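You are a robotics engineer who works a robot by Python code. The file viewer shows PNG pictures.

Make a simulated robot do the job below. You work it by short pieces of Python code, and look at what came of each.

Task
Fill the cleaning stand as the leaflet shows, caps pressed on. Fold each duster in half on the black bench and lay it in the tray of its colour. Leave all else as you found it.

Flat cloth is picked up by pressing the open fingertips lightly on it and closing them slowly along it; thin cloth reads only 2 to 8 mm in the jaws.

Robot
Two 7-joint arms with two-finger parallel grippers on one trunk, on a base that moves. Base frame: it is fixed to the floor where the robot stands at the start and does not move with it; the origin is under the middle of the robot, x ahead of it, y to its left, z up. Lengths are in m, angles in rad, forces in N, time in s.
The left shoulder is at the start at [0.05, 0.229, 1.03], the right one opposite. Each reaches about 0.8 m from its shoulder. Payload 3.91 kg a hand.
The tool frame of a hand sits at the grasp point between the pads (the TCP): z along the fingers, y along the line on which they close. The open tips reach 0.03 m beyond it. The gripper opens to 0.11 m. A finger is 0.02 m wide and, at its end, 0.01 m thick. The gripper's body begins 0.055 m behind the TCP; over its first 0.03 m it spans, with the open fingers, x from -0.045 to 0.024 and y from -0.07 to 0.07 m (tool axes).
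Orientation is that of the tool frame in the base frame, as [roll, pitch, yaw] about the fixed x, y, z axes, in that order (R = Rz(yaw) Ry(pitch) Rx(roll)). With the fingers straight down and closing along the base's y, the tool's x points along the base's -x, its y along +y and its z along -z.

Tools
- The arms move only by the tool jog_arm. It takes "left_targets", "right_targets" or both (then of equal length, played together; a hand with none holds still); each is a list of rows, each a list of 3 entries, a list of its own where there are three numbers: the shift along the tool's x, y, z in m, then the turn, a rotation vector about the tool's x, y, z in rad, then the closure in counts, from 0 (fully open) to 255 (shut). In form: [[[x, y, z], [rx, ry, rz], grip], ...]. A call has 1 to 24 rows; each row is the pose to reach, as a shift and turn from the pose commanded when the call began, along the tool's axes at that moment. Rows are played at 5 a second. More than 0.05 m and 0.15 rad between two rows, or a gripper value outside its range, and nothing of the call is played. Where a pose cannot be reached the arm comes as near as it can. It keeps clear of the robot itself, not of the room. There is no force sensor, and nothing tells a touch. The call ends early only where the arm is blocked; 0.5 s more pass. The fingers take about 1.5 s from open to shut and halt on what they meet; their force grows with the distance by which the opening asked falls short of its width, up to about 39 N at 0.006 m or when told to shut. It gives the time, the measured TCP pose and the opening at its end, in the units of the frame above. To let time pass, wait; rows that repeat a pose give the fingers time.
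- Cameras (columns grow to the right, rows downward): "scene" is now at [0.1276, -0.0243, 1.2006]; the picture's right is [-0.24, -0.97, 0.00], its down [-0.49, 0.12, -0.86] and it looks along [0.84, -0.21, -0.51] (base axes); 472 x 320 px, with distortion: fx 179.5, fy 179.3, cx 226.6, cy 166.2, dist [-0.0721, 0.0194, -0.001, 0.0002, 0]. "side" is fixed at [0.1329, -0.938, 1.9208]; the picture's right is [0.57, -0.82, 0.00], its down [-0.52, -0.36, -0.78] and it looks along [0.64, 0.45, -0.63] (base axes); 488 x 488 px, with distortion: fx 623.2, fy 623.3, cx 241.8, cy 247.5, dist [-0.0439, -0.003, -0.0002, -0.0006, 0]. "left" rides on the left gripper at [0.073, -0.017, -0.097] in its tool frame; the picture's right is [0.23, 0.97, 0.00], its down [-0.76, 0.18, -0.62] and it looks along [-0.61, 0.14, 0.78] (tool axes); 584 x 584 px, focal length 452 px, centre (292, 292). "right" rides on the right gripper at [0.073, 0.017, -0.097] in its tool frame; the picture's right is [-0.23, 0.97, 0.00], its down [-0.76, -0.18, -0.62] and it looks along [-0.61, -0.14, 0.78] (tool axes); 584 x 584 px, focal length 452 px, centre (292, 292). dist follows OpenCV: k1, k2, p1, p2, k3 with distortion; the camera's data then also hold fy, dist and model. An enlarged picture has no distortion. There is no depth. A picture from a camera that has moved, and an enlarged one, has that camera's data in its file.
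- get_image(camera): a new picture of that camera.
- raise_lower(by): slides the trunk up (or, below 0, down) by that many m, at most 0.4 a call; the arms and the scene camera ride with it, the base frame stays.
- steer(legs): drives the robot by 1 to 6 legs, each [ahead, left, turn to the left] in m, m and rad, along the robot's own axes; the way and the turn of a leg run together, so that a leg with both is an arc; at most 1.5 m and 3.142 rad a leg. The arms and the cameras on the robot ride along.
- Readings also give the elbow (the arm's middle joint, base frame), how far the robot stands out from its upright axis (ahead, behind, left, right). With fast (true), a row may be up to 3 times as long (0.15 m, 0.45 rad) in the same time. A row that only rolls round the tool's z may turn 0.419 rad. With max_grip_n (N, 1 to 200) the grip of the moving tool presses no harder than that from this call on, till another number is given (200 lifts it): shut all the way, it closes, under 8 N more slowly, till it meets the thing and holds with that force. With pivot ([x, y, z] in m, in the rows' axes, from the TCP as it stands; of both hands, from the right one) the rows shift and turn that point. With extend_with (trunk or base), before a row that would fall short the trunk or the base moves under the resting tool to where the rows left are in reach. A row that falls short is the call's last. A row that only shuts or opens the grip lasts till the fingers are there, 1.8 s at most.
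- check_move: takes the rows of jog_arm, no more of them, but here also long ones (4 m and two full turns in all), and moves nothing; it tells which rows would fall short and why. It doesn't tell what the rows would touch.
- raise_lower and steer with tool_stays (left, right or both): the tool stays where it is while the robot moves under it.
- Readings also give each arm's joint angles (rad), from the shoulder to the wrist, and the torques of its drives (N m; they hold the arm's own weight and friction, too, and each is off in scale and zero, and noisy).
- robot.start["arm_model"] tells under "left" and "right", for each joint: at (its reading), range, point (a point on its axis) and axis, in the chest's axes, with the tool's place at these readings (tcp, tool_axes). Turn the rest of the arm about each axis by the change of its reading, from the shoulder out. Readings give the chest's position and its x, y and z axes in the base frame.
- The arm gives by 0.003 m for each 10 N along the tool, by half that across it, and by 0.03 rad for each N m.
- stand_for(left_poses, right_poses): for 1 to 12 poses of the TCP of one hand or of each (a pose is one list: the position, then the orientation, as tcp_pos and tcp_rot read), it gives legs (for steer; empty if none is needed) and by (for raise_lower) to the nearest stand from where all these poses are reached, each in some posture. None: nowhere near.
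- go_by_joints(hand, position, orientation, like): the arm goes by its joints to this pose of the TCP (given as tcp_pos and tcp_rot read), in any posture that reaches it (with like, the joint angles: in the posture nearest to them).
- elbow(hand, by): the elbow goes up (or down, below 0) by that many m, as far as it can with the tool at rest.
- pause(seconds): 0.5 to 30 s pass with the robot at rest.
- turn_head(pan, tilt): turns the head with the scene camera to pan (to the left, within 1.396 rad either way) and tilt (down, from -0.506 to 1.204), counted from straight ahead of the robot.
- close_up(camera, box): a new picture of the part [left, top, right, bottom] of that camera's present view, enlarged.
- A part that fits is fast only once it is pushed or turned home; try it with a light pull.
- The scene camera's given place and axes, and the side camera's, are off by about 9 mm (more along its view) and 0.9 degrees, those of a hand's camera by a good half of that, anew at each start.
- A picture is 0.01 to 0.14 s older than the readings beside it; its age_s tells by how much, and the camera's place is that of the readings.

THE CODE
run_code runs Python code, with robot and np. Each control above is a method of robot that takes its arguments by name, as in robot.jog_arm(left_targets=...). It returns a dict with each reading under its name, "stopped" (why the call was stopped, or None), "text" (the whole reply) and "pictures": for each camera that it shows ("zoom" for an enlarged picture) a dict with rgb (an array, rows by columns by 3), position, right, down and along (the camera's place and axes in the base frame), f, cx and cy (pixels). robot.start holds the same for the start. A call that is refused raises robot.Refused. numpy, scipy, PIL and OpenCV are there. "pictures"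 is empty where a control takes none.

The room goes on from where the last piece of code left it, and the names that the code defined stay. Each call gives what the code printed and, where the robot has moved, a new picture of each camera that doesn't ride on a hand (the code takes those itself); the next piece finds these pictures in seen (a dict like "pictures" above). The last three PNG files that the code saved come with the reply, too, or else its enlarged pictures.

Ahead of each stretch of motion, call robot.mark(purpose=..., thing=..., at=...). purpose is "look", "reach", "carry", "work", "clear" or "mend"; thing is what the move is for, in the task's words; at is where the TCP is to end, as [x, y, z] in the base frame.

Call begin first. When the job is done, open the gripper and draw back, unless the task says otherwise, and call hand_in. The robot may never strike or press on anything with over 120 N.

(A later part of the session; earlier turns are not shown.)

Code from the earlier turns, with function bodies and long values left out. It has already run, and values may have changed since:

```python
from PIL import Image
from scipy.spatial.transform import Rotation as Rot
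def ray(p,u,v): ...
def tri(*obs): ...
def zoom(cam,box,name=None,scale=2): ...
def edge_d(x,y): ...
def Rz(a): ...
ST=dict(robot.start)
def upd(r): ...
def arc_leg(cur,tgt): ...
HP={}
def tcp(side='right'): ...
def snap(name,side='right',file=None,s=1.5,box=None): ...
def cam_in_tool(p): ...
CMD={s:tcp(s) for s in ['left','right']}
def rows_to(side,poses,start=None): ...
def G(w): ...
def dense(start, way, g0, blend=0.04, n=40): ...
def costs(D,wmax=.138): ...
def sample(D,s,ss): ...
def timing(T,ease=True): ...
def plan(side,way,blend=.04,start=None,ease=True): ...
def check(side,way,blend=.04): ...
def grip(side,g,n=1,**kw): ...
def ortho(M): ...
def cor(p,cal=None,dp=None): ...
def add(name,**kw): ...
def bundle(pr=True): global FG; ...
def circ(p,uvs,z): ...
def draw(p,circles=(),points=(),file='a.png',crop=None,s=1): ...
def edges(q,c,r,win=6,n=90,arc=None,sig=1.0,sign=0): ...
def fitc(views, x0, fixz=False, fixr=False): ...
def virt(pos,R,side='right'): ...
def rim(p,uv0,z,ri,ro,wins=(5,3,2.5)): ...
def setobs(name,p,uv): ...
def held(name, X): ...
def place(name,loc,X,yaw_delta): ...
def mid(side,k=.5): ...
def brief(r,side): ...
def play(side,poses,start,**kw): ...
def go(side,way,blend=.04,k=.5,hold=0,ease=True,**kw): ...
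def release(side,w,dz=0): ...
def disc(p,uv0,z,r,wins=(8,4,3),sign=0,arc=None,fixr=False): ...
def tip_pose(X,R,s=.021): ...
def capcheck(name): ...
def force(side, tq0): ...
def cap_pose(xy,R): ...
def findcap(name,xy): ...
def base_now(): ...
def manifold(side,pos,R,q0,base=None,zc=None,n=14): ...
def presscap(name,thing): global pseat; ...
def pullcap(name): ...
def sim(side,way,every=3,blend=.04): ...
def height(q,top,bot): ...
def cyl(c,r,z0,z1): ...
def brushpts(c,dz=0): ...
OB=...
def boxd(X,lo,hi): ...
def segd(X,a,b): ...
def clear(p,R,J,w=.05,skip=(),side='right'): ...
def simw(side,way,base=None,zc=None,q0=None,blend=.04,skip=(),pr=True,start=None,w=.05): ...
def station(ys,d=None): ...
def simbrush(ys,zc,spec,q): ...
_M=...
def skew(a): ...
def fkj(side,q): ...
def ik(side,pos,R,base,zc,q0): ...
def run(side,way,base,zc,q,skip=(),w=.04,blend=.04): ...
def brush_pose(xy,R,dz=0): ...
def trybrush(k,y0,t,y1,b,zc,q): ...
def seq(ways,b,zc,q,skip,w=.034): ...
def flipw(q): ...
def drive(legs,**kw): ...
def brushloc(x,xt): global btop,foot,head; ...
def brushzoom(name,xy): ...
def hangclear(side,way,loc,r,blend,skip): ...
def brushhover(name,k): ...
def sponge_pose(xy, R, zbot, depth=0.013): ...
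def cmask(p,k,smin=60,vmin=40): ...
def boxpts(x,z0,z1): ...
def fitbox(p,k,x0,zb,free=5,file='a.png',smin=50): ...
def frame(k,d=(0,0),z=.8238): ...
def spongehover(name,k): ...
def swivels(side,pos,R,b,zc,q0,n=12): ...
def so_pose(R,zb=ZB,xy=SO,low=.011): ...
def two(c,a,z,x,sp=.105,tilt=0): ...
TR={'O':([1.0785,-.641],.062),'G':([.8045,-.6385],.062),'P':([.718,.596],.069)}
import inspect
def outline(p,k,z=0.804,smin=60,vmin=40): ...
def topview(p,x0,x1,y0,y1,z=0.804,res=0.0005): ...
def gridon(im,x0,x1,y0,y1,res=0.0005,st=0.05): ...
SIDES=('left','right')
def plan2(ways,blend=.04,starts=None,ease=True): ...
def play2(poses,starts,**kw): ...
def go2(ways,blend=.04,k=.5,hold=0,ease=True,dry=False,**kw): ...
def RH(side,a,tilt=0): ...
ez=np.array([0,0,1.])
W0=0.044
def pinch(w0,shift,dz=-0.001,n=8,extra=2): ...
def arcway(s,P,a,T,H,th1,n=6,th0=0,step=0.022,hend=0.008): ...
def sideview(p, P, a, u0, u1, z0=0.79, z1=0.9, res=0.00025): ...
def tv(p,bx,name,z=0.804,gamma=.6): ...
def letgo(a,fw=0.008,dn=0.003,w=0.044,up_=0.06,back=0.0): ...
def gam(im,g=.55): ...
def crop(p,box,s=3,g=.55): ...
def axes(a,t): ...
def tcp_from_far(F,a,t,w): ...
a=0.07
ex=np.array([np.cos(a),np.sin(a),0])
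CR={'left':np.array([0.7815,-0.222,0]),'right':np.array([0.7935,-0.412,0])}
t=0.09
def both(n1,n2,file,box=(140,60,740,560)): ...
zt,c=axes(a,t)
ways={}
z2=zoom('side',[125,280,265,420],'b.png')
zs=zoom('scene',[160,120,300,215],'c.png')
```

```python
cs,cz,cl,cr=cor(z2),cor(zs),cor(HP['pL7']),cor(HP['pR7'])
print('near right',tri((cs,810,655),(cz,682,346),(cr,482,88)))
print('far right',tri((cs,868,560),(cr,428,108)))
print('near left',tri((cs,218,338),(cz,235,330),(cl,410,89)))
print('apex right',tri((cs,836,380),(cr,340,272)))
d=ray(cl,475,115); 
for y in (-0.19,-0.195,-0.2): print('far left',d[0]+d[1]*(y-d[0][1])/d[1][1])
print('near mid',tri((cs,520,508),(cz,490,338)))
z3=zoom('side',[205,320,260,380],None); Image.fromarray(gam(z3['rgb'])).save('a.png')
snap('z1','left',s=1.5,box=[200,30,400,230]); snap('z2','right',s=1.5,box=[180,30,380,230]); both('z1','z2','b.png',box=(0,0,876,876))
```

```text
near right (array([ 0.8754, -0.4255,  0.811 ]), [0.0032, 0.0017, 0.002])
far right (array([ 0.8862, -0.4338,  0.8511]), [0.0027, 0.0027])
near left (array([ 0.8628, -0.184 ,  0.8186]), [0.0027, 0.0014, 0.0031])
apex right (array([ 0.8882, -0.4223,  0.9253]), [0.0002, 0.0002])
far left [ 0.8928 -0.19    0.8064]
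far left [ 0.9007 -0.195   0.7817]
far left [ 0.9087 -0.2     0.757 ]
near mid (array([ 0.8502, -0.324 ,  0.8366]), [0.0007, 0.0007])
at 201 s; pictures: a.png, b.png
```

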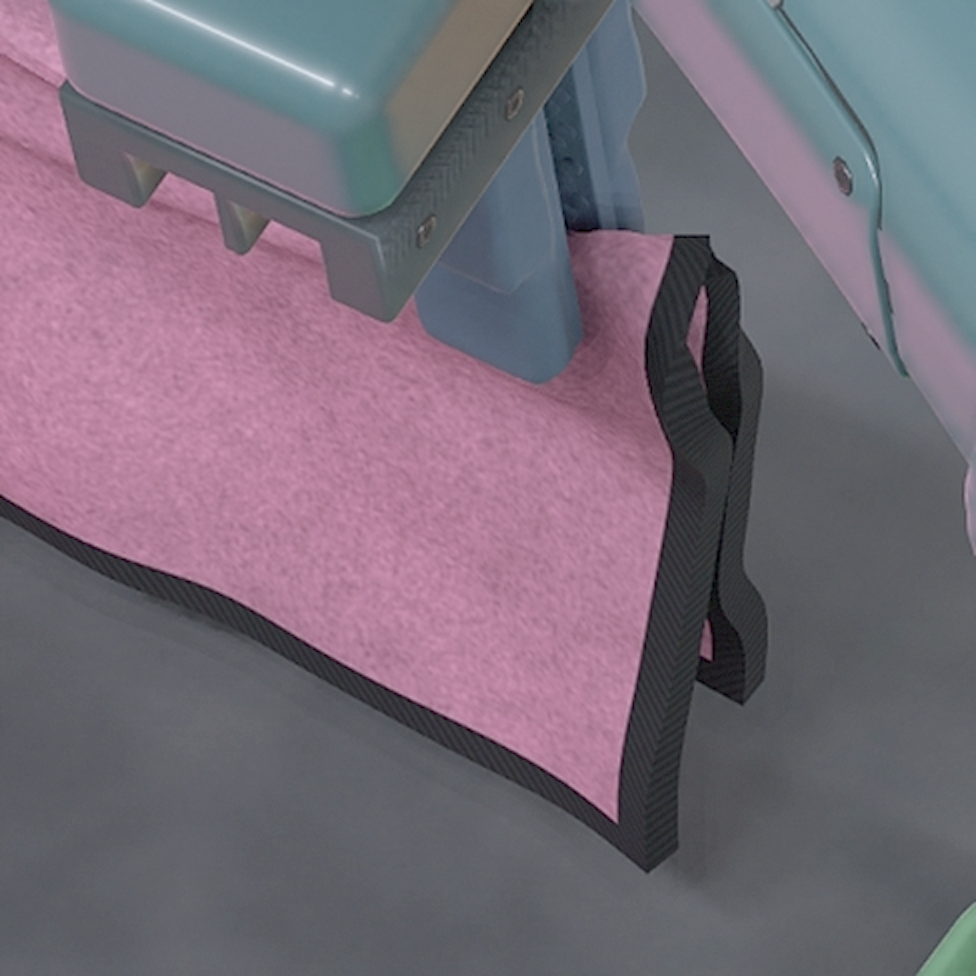

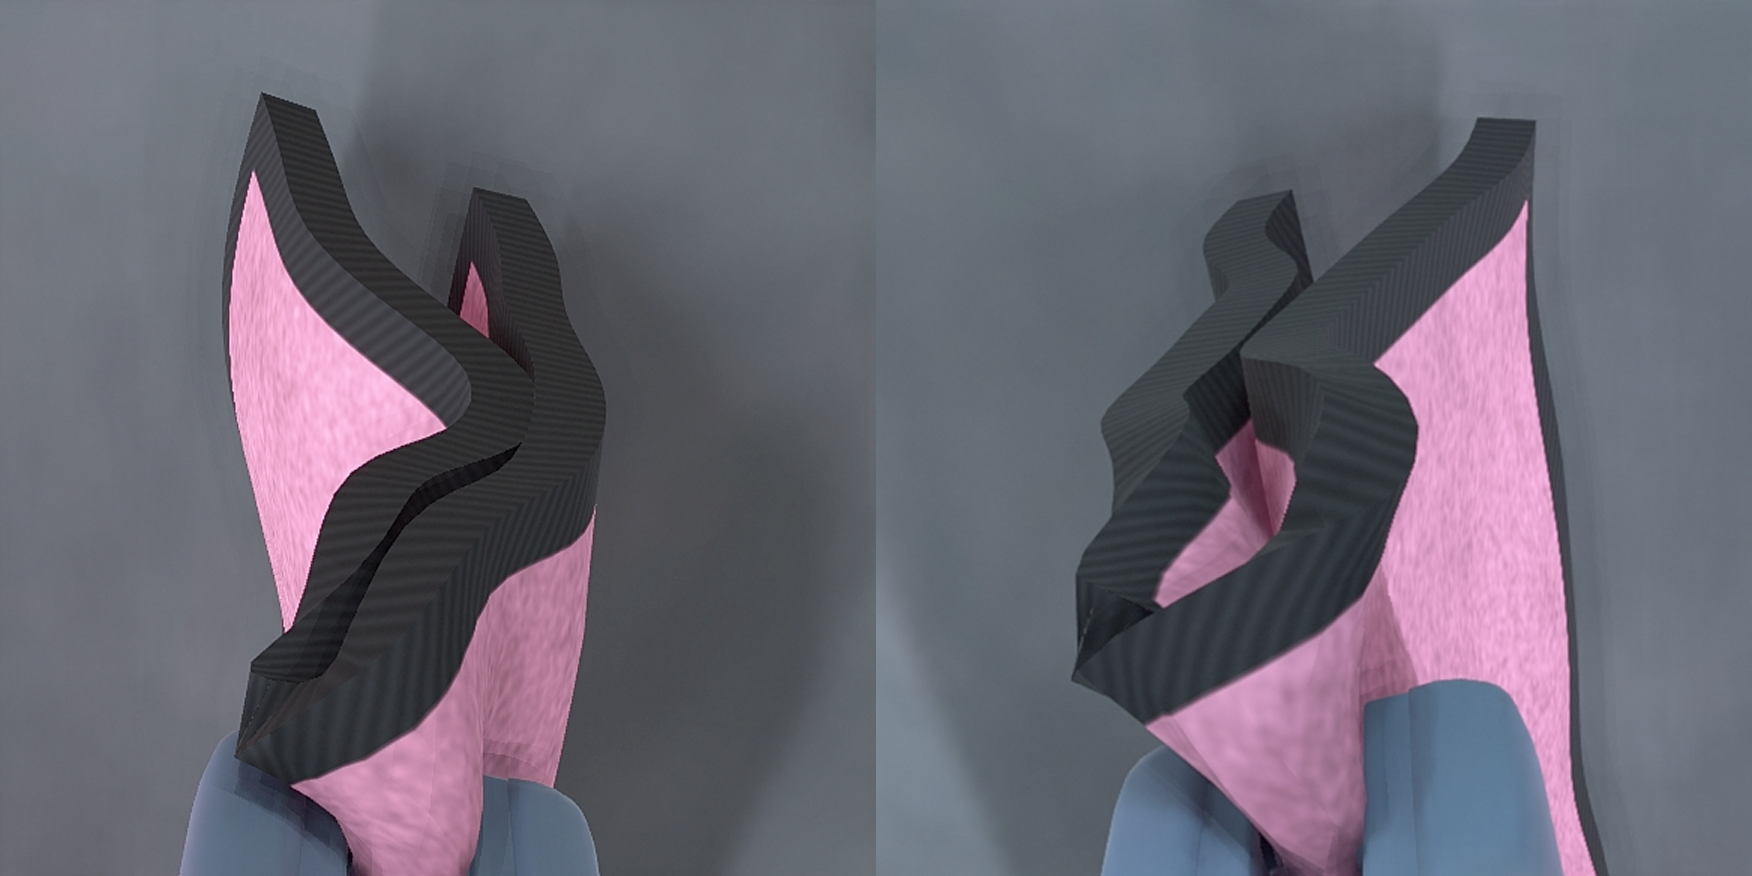

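```python
c3,c2,c1=cor(z3),cor(HP['z2']),cor(HP['z1'])
print('near right',tri((c3,662,860),(c2,629,120)))
print('far right',tri((c3,755,692),(c2,389,196)))
print('apex',tri((c3,709,238),(c2,197,680)))
for nm,(u,v) in {'near left':(290,101),'far left':(500,194)}.items():
    o,d=ray(c1,u,v)
    for z in (0.81,0.82,0.83): print(nm,(o+d*(z-o[2])/d[2]).round(4))
```

```text
near right (array([ 0.8761, -0.4267,  0.8131]), [0.0005, 0.0005])
far right (array([ 0.8999, -0.4254,  0.8247]), [0.0007, 0.0007])
apex (array([ 0.8872, -0.4245,  0.929 ]), [0.0012, 0.0012])
near left [ 0.8635 -0.1854  0.81  ]
near left [ 0.8614 -0.1835  0.82  ]
near left [ 0.8594 -0.1816  0.83  ]
far left [ 0.89   -0.1886  0.81  ]
far left [ 0.8869 -0.1866  0.82  ]
far left [ 0.8837 -0.1846  0.83  ]
at 201 s; pictures: none, as the robot has not moved
```

```python
def tip(s,cmd=True):
    p,R=(CMD[s] if cmd else tcp(s)); return p+0.0293*R[:,2]
def from_tip(T,a,t): return np.array(T)-0.0293*axes(a,t)[0]
def layway(s,T0,a,prof,step=0.022):
    e=np.array([np.cos(a),np.sin(a),0]); w=[]
    for dx,z,t in prof: w.append((from_tip(np.r_[T0[:2],z]+e*dx,a,t),RH(s,a,t),None,step))
    return w
def letgo2(a,t,w=0.03,back=0.05,wend=None,tend=None,extra=(0,0,0)):
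    zt,c=axes(a,t); starts={s:CMD[s] for s in SIDES}; poses={}
    for s in SIDES:
        p,R=starts[s]; w0=ST[s+'_width']; q=p+c*(w-w0)/2; we=wend or w
        poses[s]=[((p+q)/2,R,G((w+w0)/2)),(q,R,G(w)),(q-zt*0.008,R,G(w)),(q-zt*0.028,R,G((w+we)/2)),(q-zt*back+np.array(extra),R if tend is None else RH(s,a,tend),G(we))]
    return play2(poses,starts)
prof=[(-0.006,0.911,0.22),(-0.03,0.893,0.3),(-0.075,0.855,0.44),(-0.116,0.825,0.54),(-0.126,0.816,0.55)]
ways={s:layway(s,tip(s),a,prof) for s in SIDES}
_=go2(ways,blend=.02,k=0,dry=True)
robot.mark(purpose='work',thing='pink duster',at=ways['right'][-1][0].tolist())
r=go2(ways,blend=.02,k=0)
snap('pL8','left'); snap('pR8','right'); both('pL8','pR8','a.png',box=(0,0,876,600)); z2=zoom('side',[105,300,265,440],'b.png'); zs=zoom('scene',[150,140,310,250],'c.png')
```

```text
9 rows
every row is in reach
left t 203.6 pos [0.7212, -0.2267, 0.8411] w 0.0072 q [1.18, 0.599, -1.735, 2.15, 0.534, -1.473, 0.101] elbow [0.5941, 0.0643, 1.0525] chest z 1.1576 stopped None
  err [ 0.0002 -0.0005  0.0001] [-0.007  -0.0001  0.0042] tq [11.19, 0.56, 5.19, 2.0, -0.29, -0.3, -0.02]
right t 203.6 pos [0.7339, -0.4148, 0.8389] w 0.0052 q [1.175, 0.63, -1.738, 2.169, 0.525, -1.471, 0.108] elbow [0.6479, -0.7177, 1.0551] chest z 1.1576 stopped None
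  err [ 0.0009  0.0014 -0.0021] [ 0.0049  0.0017 -0.0022] tq [10.8, -1.11, 3.74, 2.27, -0.49, -0.21, -0.01]
at 204 s; pictures: scene, side, a.png, b.png, c.png
```

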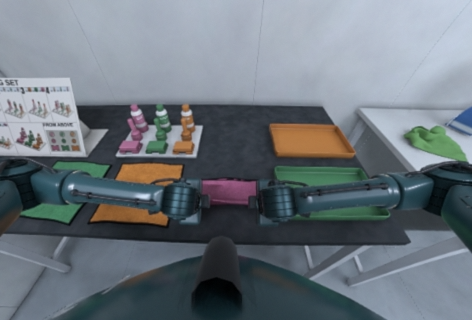

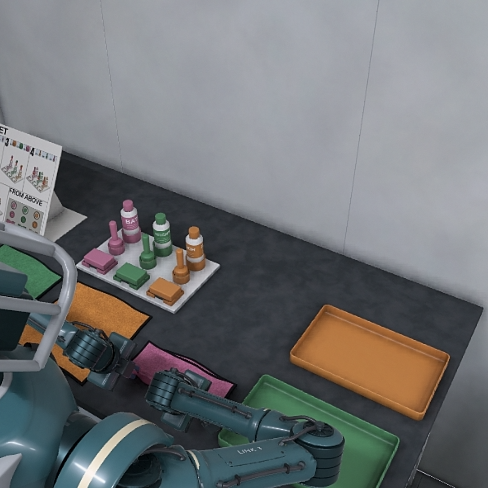

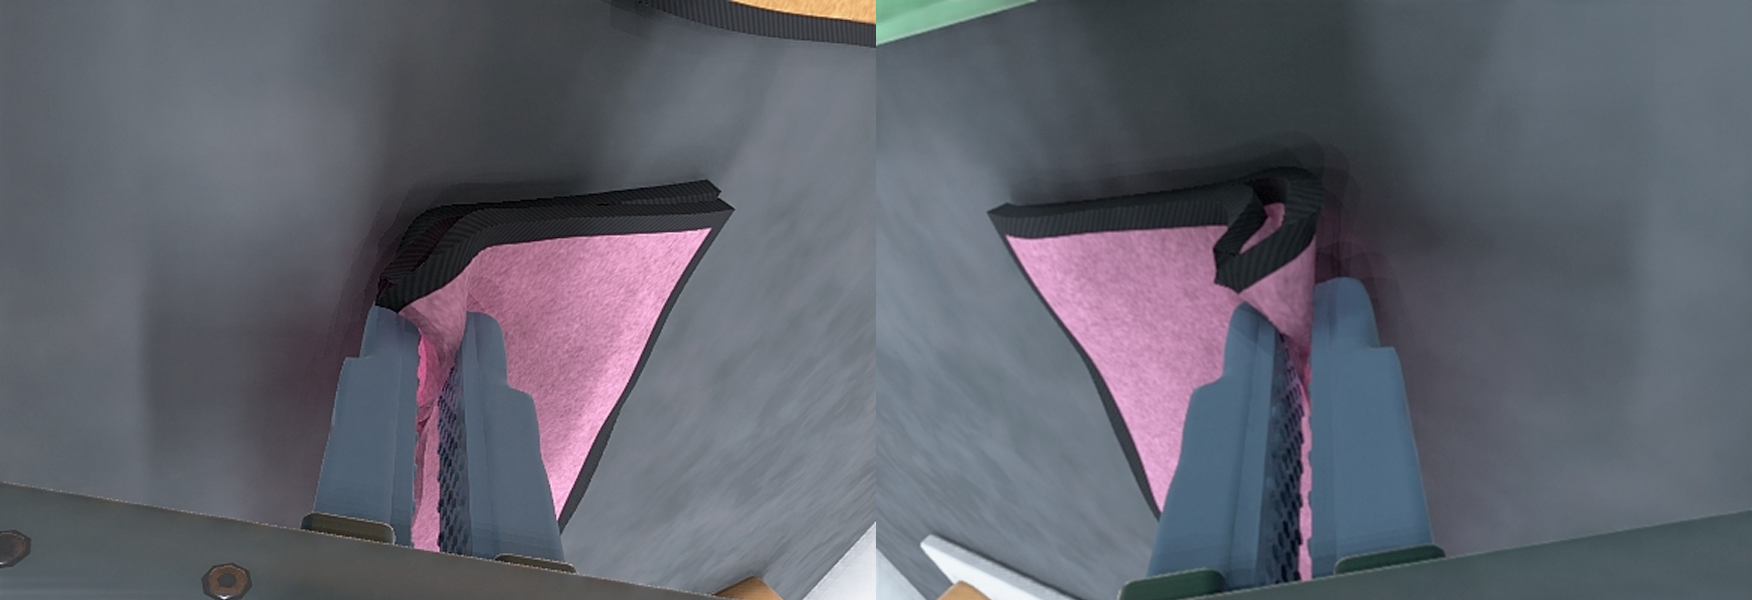

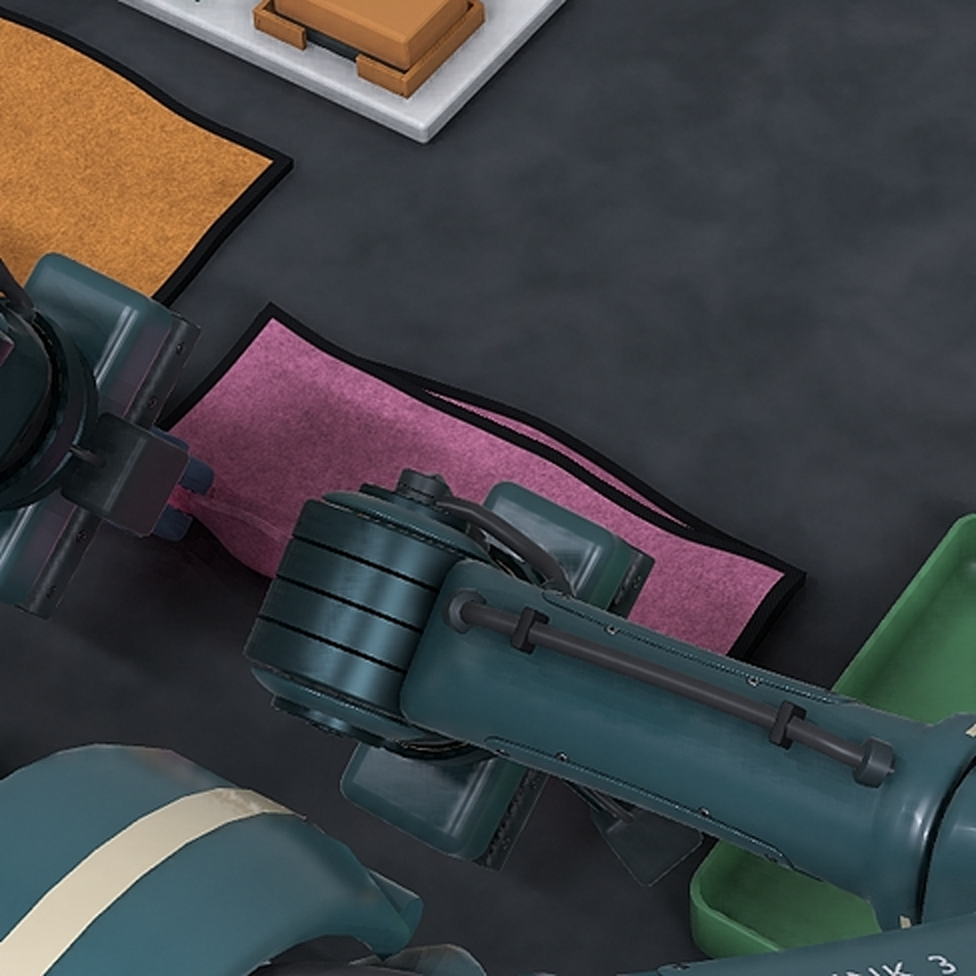

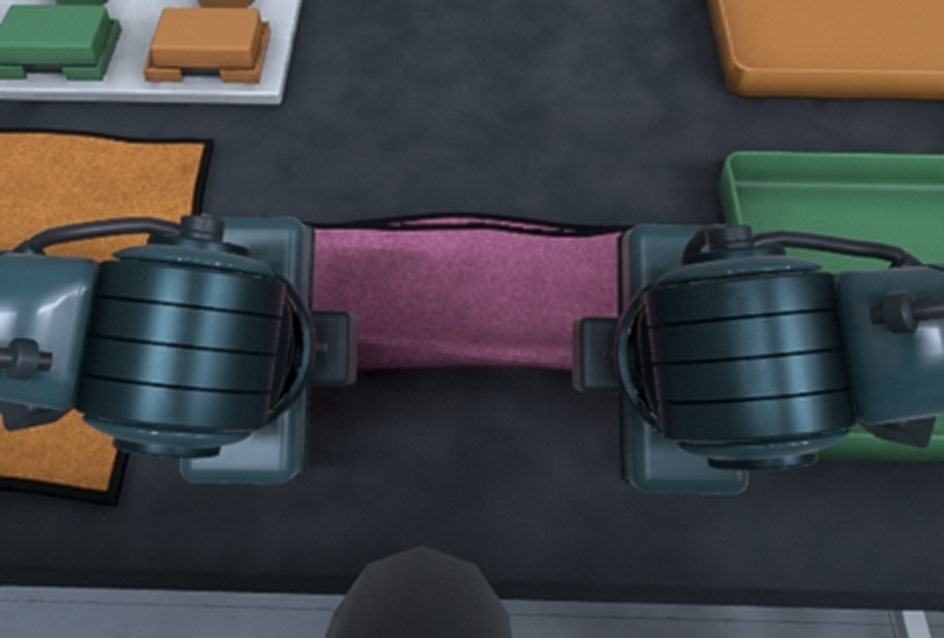

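```python
robot.mark(purpose='clear',thing='pink duster',at=(CMD['right'][0]+ez*0.05-0.01*ex).tolist())
r=letgo2(a,0.55,w=0.03,back=0.05,wend=0.044,tend=0.42)
snap('pL9','left'); snap('pR9','right'); both('pL9','pR9','a.png',box=(0,0,876,600)); z2=zoom('side',[105,300,265,440],'b.png'); zs=zoom('scene',[150,140,310,250],'c.png')
```

```text
left t 205.1 pos [0.705, -0.2258, 0.8902] w 0.0444 q [1.264, 0.614, -1.613, 2.224, 0.817, -1.567, 0.045] elbow [0.5953, 0.0647, 1.0731] chest z 1.1575 stopped None
  err [0.0003 0.0016 0.0006] [-0.0017 -0.0037  0.0022] tq [11.19, 0.35, 5.42, 1.66, -0.29, -0.02, -0.04]
right t 205.1 pos [0.7183, -0.4167, 0.8887] w 0.0438 q [1.26, 0.651, -1.616, 2.248, 0.81, -1.562, 0.052] elbow [0.6524, -0.7227, 1.0755] chest z 1.1575 stopped None
  err [ 0.0008  0.0006 -0.0014] [ 0.0033 -0.0044 -0.0022] tq [10.71, -1.58, 4.1, 2.23, -0.56, 0.0, 0.08]
at 205 s; pictures: scene, side, a.png, b.png, c.png
```

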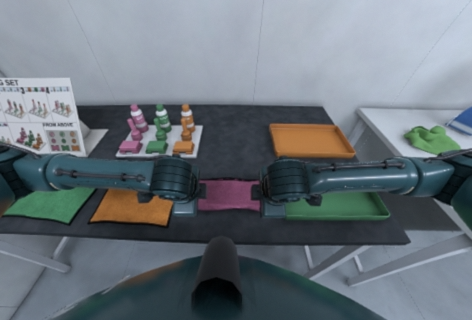

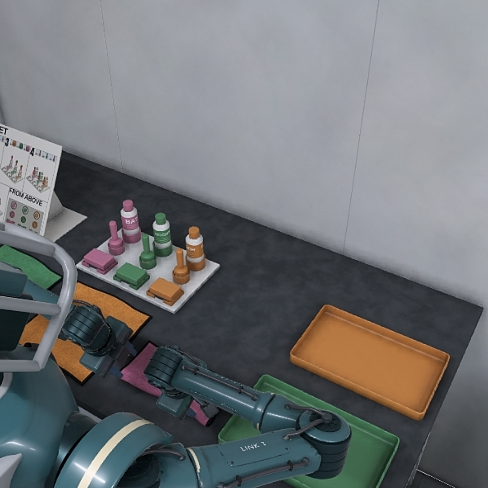

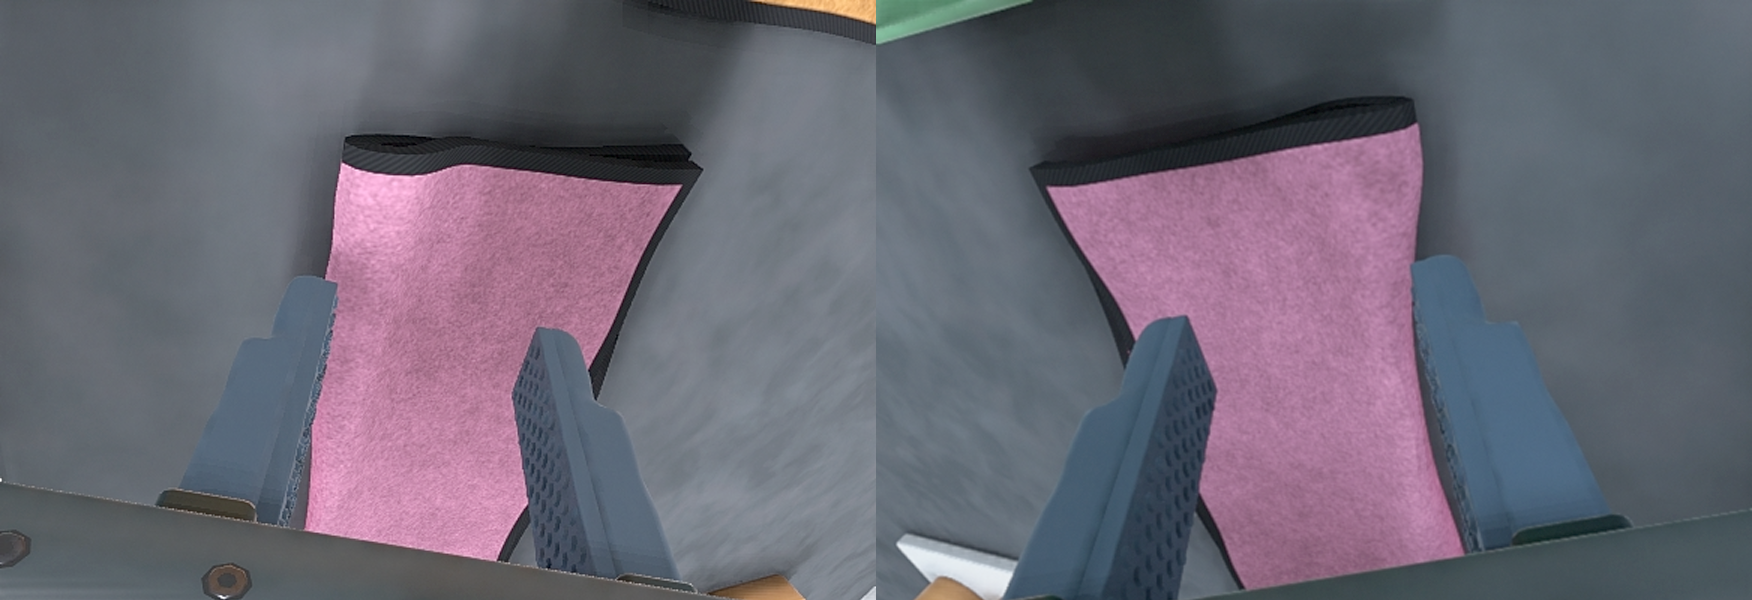

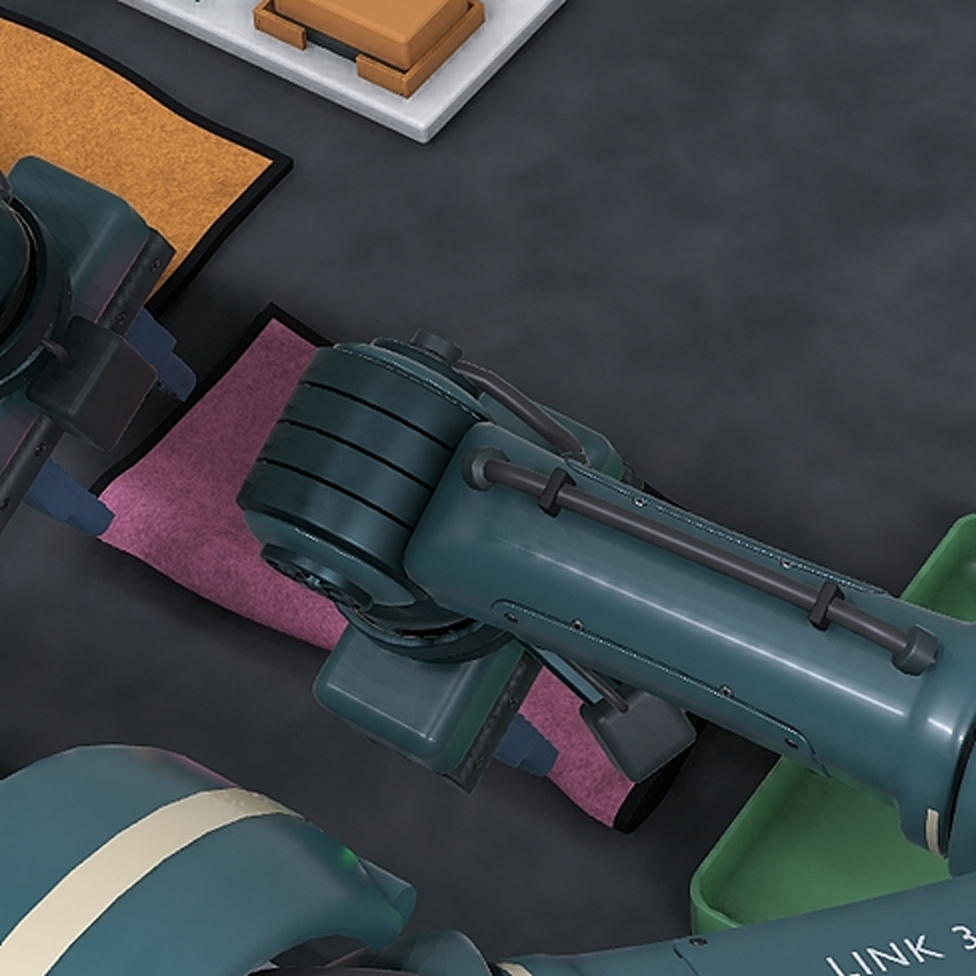

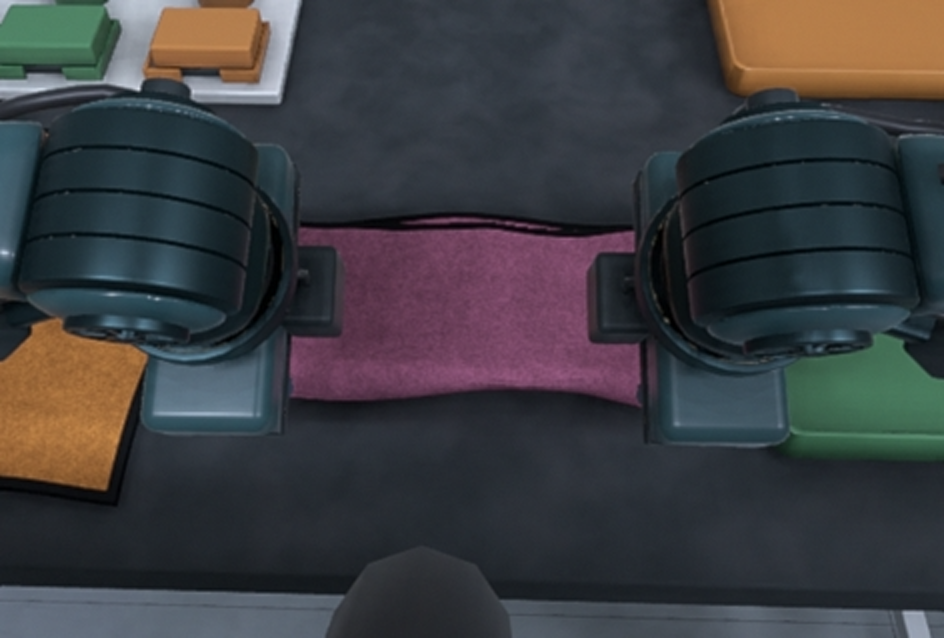

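```python
bx=(0.68,0.88,-0.48,-0.14)
im=np.vstack([tv(zs,bx,None,z=0.808),tv(HP['pL9'],bx,None,z=0.808),tv(HP['pR9'],bx,None,z=0.808)]); Image.fromarray(im).save('a.png')
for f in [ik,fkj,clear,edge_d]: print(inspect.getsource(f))
am=robot.start['arm_model']
print({s:[j['range'] for j in (am[s]['joints'] if 'joints' in am[s] else [])] for s in SIDES}, am['left'].keys())
print(OB, TR); print(ST['stands out'])
```

```text
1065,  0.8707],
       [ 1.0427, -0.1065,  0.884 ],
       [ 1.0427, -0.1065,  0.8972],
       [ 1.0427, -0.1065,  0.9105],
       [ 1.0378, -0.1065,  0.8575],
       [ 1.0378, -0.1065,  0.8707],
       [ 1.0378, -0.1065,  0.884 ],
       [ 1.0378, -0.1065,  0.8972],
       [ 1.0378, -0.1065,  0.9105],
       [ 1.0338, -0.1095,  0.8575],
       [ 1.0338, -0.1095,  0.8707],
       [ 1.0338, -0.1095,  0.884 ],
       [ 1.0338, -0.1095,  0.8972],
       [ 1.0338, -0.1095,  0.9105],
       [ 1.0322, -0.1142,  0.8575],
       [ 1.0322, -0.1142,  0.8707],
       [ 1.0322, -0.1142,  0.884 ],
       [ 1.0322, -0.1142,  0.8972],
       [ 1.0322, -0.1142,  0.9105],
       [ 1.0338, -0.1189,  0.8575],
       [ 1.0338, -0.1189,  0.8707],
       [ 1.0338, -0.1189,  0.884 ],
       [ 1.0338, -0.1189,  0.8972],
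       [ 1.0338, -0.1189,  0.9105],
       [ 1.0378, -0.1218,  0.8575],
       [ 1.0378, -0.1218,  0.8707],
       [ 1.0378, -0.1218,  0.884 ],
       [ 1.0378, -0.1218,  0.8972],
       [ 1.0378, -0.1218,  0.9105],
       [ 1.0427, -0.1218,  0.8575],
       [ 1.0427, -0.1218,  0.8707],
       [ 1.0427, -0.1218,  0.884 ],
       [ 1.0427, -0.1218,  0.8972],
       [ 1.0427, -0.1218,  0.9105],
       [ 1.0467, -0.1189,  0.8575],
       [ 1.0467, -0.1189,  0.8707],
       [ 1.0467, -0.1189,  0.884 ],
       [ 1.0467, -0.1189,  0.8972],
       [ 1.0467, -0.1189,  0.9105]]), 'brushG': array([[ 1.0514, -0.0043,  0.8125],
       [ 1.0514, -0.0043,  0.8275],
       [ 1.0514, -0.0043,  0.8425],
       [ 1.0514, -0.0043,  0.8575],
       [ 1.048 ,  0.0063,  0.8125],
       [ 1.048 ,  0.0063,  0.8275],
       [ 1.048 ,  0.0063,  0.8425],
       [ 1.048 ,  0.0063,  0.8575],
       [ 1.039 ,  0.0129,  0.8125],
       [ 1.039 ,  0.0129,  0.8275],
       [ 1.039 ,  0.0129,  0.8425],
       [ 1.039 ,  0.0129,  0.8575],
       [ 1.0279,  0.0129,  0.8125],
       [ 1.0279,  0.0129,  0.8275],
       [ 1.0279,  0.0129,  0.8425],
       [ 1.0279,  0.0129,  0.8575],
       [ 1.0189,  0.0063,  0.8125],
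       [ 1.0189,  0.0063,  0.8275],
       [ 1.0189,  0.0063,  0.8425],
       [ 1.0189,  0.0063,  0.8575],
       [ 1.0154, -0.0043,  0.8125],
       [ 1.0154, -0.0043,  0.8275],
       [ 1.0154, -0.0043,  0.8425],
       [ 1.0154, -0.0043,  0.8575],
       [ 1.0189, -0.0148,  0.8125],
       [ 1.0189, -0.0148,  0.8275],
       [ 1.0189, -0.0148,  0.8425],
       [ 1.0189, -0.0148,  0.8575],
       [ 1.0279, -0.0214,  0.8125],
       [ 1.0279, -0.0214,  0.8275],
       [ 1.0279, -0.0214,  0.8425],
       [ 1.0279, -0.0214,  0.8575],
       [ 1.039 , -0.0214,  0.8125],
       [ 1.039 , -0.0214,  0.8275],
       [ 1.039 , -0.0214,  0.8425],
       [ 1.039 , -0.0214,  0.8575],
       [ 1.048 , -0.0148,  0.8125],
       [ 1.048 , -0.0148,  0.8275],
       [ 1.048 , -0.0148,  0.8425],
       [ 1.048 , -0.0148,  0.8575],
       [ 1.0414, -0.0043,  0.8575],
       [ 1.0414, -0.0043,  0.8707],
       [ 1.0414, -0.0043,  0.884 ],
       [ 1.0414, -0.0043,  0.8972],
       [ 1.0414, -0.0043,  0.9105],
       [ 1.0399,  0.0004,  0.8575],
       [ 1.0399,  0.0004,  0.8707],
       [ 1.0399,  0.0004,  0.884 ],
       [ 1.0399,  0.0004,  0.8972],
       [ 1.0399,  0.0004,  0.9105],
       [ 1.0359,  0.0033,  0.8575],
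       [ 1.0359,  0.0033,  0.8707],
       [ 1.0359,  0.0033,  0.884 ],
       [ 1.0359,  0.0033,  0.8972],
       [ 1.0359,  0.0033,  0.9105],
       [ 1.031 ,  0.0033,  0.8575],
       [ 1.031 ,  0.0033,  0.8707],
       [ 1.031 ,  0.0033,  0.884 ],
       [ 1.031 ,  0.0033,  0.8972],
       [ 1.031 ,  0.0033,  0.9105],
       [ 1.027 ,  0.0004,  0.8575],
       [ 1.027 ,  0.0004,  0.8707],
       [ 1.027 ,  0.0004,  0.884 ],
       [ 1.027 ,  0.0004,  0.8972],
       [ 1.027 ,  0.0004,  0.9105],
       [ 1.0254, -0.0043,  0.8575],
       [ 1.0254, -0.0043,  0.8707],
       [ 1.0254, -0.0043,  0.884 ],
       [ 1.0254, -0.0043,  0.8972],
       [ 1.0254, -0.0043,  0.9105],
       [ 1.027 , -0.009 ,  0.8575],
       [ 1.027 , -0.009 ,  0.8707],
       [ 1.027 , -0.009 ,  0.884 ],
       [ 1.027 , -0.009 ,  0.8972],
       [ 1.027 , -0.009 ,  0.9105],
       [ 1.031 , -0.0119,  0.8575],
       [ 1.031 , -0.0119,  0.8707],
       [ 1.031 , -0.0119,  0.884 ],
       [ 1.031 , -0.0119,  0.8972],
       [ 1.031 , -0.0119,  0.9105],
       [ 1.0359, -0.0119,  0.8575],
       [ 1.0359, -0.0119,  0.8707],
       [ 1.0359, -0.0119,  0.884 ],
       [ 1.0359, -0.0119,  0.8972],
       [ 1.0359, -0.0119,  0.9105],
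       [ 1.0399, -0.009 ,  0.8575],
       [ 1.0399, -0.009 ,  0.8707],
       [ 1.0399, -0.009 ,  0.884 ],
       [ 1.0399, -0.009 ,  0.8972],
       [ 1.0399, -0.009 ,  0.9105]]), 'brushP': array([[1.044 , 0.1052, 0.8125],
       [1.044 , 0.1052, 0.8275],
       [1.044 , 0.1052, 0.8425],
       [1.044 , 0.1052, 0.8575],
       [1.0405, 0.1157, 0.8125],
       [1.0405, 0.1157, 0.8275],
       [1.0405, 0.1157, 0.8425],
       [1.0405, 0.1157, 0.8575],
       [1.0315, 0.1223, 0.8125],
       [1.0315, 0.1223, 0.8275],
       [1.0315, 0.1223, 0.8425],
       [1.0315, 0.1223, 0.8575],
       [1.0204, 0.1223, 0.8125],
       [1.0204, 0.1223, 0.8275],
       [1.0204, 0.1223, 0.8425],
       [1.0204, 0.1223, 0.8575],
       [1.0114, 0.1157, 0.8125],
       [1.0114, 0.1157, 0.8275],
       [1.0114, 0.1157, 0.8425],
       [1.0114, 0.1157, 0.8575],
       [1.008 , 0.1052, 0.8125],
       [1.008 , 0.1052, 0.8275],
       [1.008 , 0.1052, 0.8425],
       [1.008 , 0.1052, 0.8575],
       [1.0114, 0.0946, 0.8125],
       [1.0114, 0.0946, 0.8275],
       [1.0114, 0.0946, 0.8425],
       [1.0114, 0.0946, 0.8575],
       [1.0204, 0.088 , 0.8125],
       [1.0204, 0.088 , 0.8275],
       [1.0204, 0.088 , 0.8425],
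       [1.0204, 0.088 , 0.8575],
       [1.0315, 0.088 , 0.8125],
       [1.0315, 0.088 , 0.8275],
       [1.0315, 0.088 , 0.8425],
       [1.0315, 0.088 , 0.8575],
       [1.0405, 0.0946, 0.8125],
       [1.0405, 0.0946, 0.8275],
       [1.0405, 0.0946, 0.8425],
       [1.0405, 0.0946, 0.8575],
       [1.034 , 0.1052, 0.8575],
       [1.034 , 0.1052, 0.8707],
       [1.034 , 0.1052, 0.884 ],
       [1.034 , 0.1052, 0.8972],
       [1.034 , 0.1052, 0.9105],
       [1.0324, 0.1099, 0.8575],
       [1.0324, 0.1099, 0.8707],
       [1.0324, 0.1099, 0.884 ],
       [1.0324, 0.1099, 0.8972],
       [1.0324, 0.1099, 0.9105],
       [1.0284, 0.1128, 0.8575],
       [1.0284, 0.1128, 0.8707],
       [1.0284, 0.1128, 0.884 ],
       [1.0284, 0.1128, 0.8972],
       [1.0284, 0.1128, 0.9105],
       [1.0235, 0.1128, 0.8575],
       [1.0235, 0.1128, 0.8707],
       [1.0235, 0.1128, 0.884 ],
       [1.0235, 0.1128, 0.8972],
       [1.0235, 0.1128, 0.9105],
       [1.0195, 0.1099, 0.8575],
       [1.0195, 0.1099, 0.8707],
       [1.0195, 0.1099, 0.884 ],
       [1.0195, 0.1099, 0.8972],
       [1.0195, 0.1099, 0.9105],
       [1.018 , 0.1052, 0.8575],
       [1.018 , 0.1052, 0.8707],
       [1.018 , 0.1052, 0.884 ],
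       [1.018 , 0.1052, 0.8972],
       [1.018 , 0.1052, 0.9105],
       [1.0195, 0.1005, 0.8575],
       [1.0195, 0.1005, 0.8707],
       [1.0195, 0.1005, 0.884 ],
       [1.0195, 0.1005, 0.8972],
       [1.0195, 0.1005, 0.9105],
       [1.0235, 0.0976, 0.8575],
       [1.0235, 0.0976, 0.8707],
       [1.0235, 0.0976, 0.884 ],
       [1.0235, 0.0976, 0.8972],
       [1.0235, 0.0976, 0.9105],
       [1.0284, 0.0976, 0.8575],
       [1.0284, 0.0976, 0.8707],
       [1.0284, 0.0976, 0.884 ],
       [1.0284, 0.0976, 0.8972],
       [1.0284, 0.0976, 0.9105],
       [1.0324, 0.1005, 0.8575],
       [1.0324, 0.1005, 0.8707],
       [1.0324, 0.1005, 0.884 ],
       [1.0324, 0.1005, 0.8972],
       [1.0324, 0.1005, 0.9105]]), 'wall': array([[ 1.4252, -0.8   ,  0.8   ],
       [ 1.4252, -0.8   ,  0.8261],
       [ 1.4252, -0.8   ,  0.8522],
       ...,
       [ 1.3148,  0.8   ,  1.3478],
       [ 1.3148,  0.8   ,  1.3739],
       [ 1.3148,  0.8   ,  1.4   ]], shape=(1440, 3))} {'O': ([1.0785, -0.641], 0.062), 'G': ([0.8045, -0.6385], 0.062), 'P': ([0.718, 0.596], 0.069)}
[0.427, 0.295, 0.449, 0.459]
at 205 s; pictures: a.png
```

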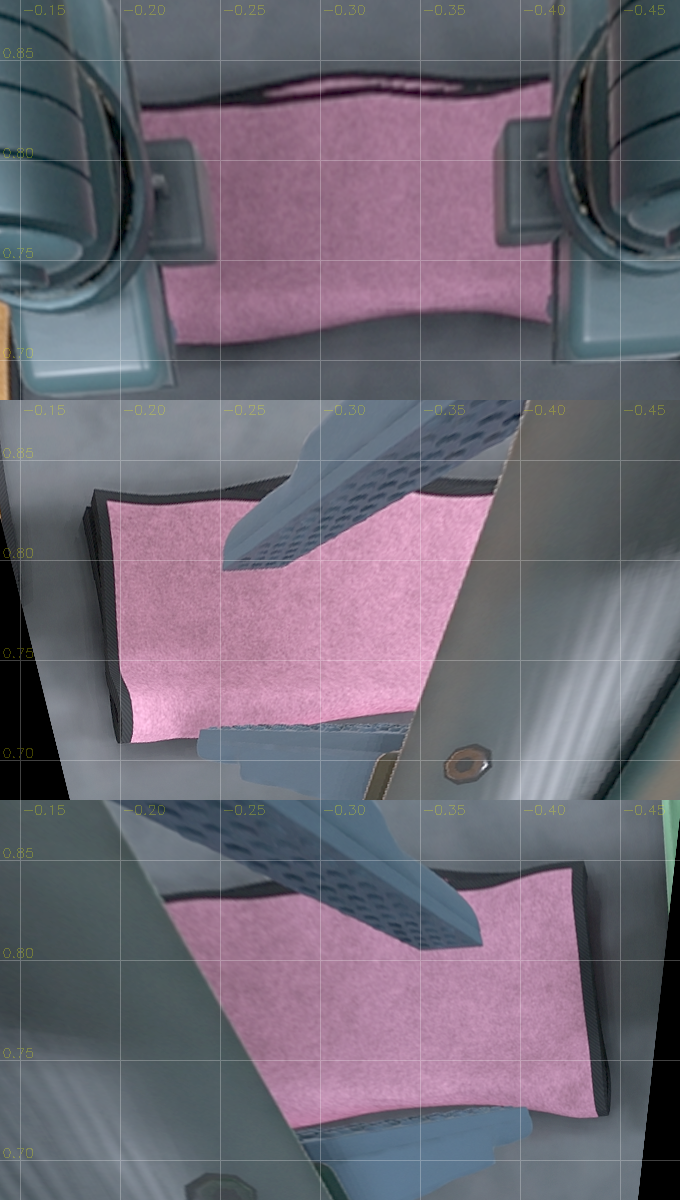

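```python
def wall_y(x): return 0.87+0.075*(x-0.2)
def track(side,poses,base,zc,q):
    out=[]; emax=0
    for p,R in poses:
        q,e,J=ik(side,p,R,base,zc,q); emax=max(emax,e); out.append((q,J))
    return q,emax,out
def interp(p0,R0,way,n=3):
    out=[]
    for w in way:
        rv=Rot.from_matrix(R0.T@w[1]).as_rotvec(); m=max(n,int(np.linalg.norm(w[0]-p0)/.025),int(np.linalg.norm(rv)/.1))
        for t_ in np.linspace(0,1,m+1)[1:]: out.append((p0+(w[0]-p0)*t_,R0@Rot.from_rotvec(rv*t_).as_matrix()))
        p0,R0=w[0],w[1]
    return out
def ride(p,R,b0,b1):
    M=Rz(b1[2]-b0[2]); return np.r_[b1[:2],0]+M@(p-np.r_[b0[:2],0]),M@R
def hand_pts(c,a,sp):   # tip points of the two hands about a centre
    return {s:np.r_[c[:2],0]+Rz(a)@np.array([0,sg*sp,0]) for s,sg in (('left',1),('right',-1))}
b0,zc=base_now()
a=0.06; ex=np.array([np.cos(a),np.sin(a),0]); ey=np.array([-np.sin(a),np.cos(a),0])
CR={'left':np.array([0.7105,-0.227,0]),'right':np.array([0.7235,-0.415,0])}
lifted={}
for s in SIDES:
    T=CR[s]+0.033*ex
    way=[(from_tip(T+ez*0.806,a,0.09),RH(s,a,.09)),(from_tip(T+ez*0.965+ex*0.03,a,0.2),RH(s,a,.2))]
    q,e,_=track(s,interp(*tcp(s),way),b0,zc,np.array(ST[s+'_joint angles'])); lifted[s]=(way[-1],q); print(s,q.round(2),e)
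def sim_tray(b1,zc1,cen,ya,lifted,b0,zc0,prof,verbose=False):
    res={}
    for s in SIDES:
        (p,R),q=lifted[s]; p,R=ride(p,R,b0,b1); p=p+ez*(zc1-zc0)
        T0=hand_pts(np.array(cen),ya,0.094)[s]
        way=[(w[0],w[1]) for w in layway(s,T0,ya,prof)]
        q,e,out=track(s,interp(p,R,way,2),b1,zc1,q)
        lim=_M[s][5]; mg=min(np.min(np.minimum(qq-lim[:,0],lim[:,1]-qq)) for qq,J in out)
        wl=min(np.min(wall_y(J[:,0])-J[:,1]) for qq,J in out)-0.075
        zl=min(J[3,2] for qq,J in out)
        res[s]=(round(e,4),round(mg,2),round(wl,3),round(zl,2),q)
    return res
profT=[(0.065,0.95,0.2),(0.06,0.915,0.22),(0.035,0.895,0.3),(-0.005,0.858,0.42),(-0.047,0.822,0.5)]
for hd in (0.3,0.45,0.6,0.75):
  for x in (0.28,0.33,0.38):
    for y in (0.2,0.26,0.32):
        r_=sim_tray([x,y,hd],zc,*TR['P'],lifted,b0,zc,profT)
        if max(r_['left'][0],r_['right'][0])<.002: print(hd,x,y,'edge %.2f'%edge_d(x,y),r_['left'][:4],r_['right'][:4])
```

```text
left [ 1.49  0.55 -1.4   1.91  1.35 -1.66 -0.26] 7.505118191130824e-05
right [ 1.49  0.59 -1.4   1.93  1.35 -1.67 -0.24] 7.572140403257106e-05
0.3 0.28 0.26 edge 0.30 (np.float64(0.0001), np.float64(0.37), np.float64(0.006), np.float64(1.1)) (np.float64(0.0002), np.float64(0.23), np.float64(0.331), np.float64(1.08))
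0.3 0.28 0.32 edge 0.30 (np.float64(0.0001), np.float64(0.37), np.float64(-0.045), np.float64(1.08)) (np.float64(0.0002), np.float64(0.34), np.float64(0.331), np.float64(1.07))
0.3 0.33 0.26 edge 0.25 (np.float64(0.0001), np.float64(0.37), np.float64(0.002), np.float64(1.11)) (np.float64(0.0002), np.float64(0.18), np.float64(0.331), np.float64(1.08))
0.3 0.33 0.32 edge 0.25 (np.float64(0.0001), np.float64(0.32), np.float64(-0.052), np.float64(1.1)) (np.float64(0.0001), np.float64(0.33), np.float64(0.331), np.float64(1.07))
0.3 0.38 0.26 edge 0.20 (np.float64(0.0001), np.float64(0.3), np.float64(0.003), np.float64(1.12)) (np.float64(0.0001), np.float64(0.11), np.float64(0.331), np.float64(1.08))
0.3 0.38 0.32 edge 0.20 (np.float64(0.0001), np.float64(0.18), np.float64(-0.055), np.float64(1.11)) (np.float64(0.0001), np.float64(0.27), np.float64(0.331), np.float64(1.07))
0.45 0.28 0.2 edge 0.31 (np.float64(0.0002), np.float64(0.37), np.float64(0.075), np.float64(1.08)) (np.float64(0.0002), np.float64(0.22), np.float64(0.331), np.float64(1.08))
0.45 0.28 0.26 edge 0.30 (np.float64(0.0002), np.float64(0.37), np.float64(0.019), np.float64(1.08)) (np.float64(0.0002), np.float64(0.34), np.float64(0.331), np.float64(1.07))
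0.45 0.28 0.32 edge 0.30 (np.float64(0.0), np.float64(0.38), np.float64(-0.031), np.float64(1.07)) (np.float64(0.0), np.float64(0.34), np.float64(0.331), np.float64(1.07))
0.45 0.33 0.2 edge 0.26 (np.float64(0.0002), np.float64(0.37), np.float64(0.069), np.float64(1.09)) (np.float64(0.0002), np.float64(0.16), np.float64(0.331), np.float64(1.08))
0.45 0.33 0.26 edge 0.25 (np.float64(0.0001), np.float64(0.38), np.float64(0.012), np.float64(1.09)) (np.float64(0.0), np.float64(0.33), np.float64(0.331), np.float64(1.07))
0.45 0.33 0.32 edge 0.25 (np.float64(0.0), np.float64(0.38), np.float64(-0.041), np.float64(1.08)) (np.float64(0.0), np.float64(0.28), np.float64(0.331), np.float64(1.06))
0.45 0.38 0.2 edge 0.21 (np.float64(0.0002), np.float64(0.37), np.float64(0.069), np.float64(1.11)) (np.float64(0.0002), np.float64(0.08), np.float64(0.331), np.float64(1.08))
0.45 0.38 0.26 edge 0.20 (np.float64(0.0002), np.float64(0.38), np.float64(0.01), np.float64(1.1)) (np.float64(0.0), np.float64(0.25), np.float64(0.331), np.float64(1.07))
0.45 0.38 0.32 edge 0.20 (np.float64(0.0), np.float64(0.28), np.float64(-0.046), np.float64(1.09)) (np.float64(0.0001), np.float64(0.21), np.float64(0.331), np.float64(1.06))
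0.6 0.28 0.2 edge 0.31 (np.float64(0.0002), np.float64(0.36), np.float64(0.094), np.float64(1.07)) (np.float64(0.0), np.float64(0.34), np.float64(0.331), np.float64(1.08))
0.6 0.28 0.26 edge 0.30 (np.float64(0.0002), np.float64(0.38), np.float64(0.039), np.float64(1.06)) (np.float64(0.0002), np.float64(0.34), np.float64(0.331), np.float64(1.07))
0.6 0.28 0.32 edge 0.30 (np.float64(0.0002), np.float64(0.38), np.float64(-0.012), np.float64(1.06)) (np.float64(0.0001), np.float64(0.3), np.float64(0.331), np.float64(1.06))
0.6 0.33 0.2 edge 0.26 (np.float64(0.0002), np.float64(0.38), np.float64(0.085), np.float64(1.07)) (np.float64(0.0), np.float64(0.33), np.float64(0.331), np.float64(1.07))
0.6 0.33 0.26 edge 0.25 (np.float64(0.0), np.float64(0.38), np.float64(0.028), np.float64(1.07)) (np.float64(0.0002), np.float64(0.28), np.float64(0.331), np.float64(1.07))
0.6 0.33 0.32 edge 0.25 (np.float64(0.0), np.float64(0.38), np.float64(-0.024), np.float64(1.06)) (np.float64(0.0), np.float64(0.22), np.float64(0.331), np.float64(1.06))
0.6 0.38 0.2 edge 0.21 (np.float64(0.0), np.float64(0.38), np.float64(0.082), np.float64(1.08)) (np.float64(0.0), np.float64(0.25), np.float64(0.331), np.float64(1.07))
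0.6 0.38 0.26 edge 0.20 (np.float64(0.0), np.float64(0.39), np.float64(0.024), np.float64(1.08)) (np.float64(0.0001), np.float64(0.22), np.float64(0.331), np.float64(1.06))
0.6 0.38 0.32 edge 0.20 (np.float64(0.0002), np.float64(0.38), np.float64(-0.031), np.float64(1.07)) (np.float64(0.0001), np.float64(0.15), np.float64(0.331), np.float64(1.05))
0.75 0.28 0.32 edge 0.30 (np.float64(0.0002), np.float64(0.21), np.float64(-0.006), np.float64(1.06)) (np.float64(0.0001), np.float64(0.25), np.float64(0.304), np.float64(1.06))
0.75 0.33 0.2 edge 0.26 (np.float64(0.0001), np.float64(0.38), np.float64(0.106), np.float64(1.06)) (np.float64(0.0002), np.float64(0.29), np.float64(0.331), np.float64(1.07))
0.75 0.33 0.26 edge 0.25 (np.float64(0.0), np.float64(0.38), np.float64(0.05), np.float64(1.06)) (np.float64(0.0001), np.float64(0.23), np.float64(0.331), np.float64(1.06))
0.75 0.33 0.32 edge 0.25 (np.float64(0.0), np.float64(0.38), np.float64(-0.003), np.float64(1.06)) (np.float64(0.0001), np.float64(0.17), np.float64(0.307), np.float64(1.05))
0.75 0.38 0.2 edge 0.21 (np.float64(0.0), np.float64(0.38), np.float64(0.101), np.float64(1.07)) (np.float64(0.0001), np.float64(0.24), np.float64(0.331), np.float64(1.07))
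0.75 0.38 0.26 edge 0.20 (np.float64(0.0), np.float64(0.38), np.float64(0.043), np.float64(1.06)) (np.float64(0.0001), np.float64(0.17), np.float64(0.331), np.float64(1.06))
0.75 0.38 0.32 edge 0.20 (np.float64(0.0002), np.float64(0.38), np.float64(-0.012), np.float64(1.06)) (np.float64(0.0001), np.float64(0.1), np.float64(0.31), np.float64(1.05))
at 205 s; pictures: none, as the robot has not moved
```

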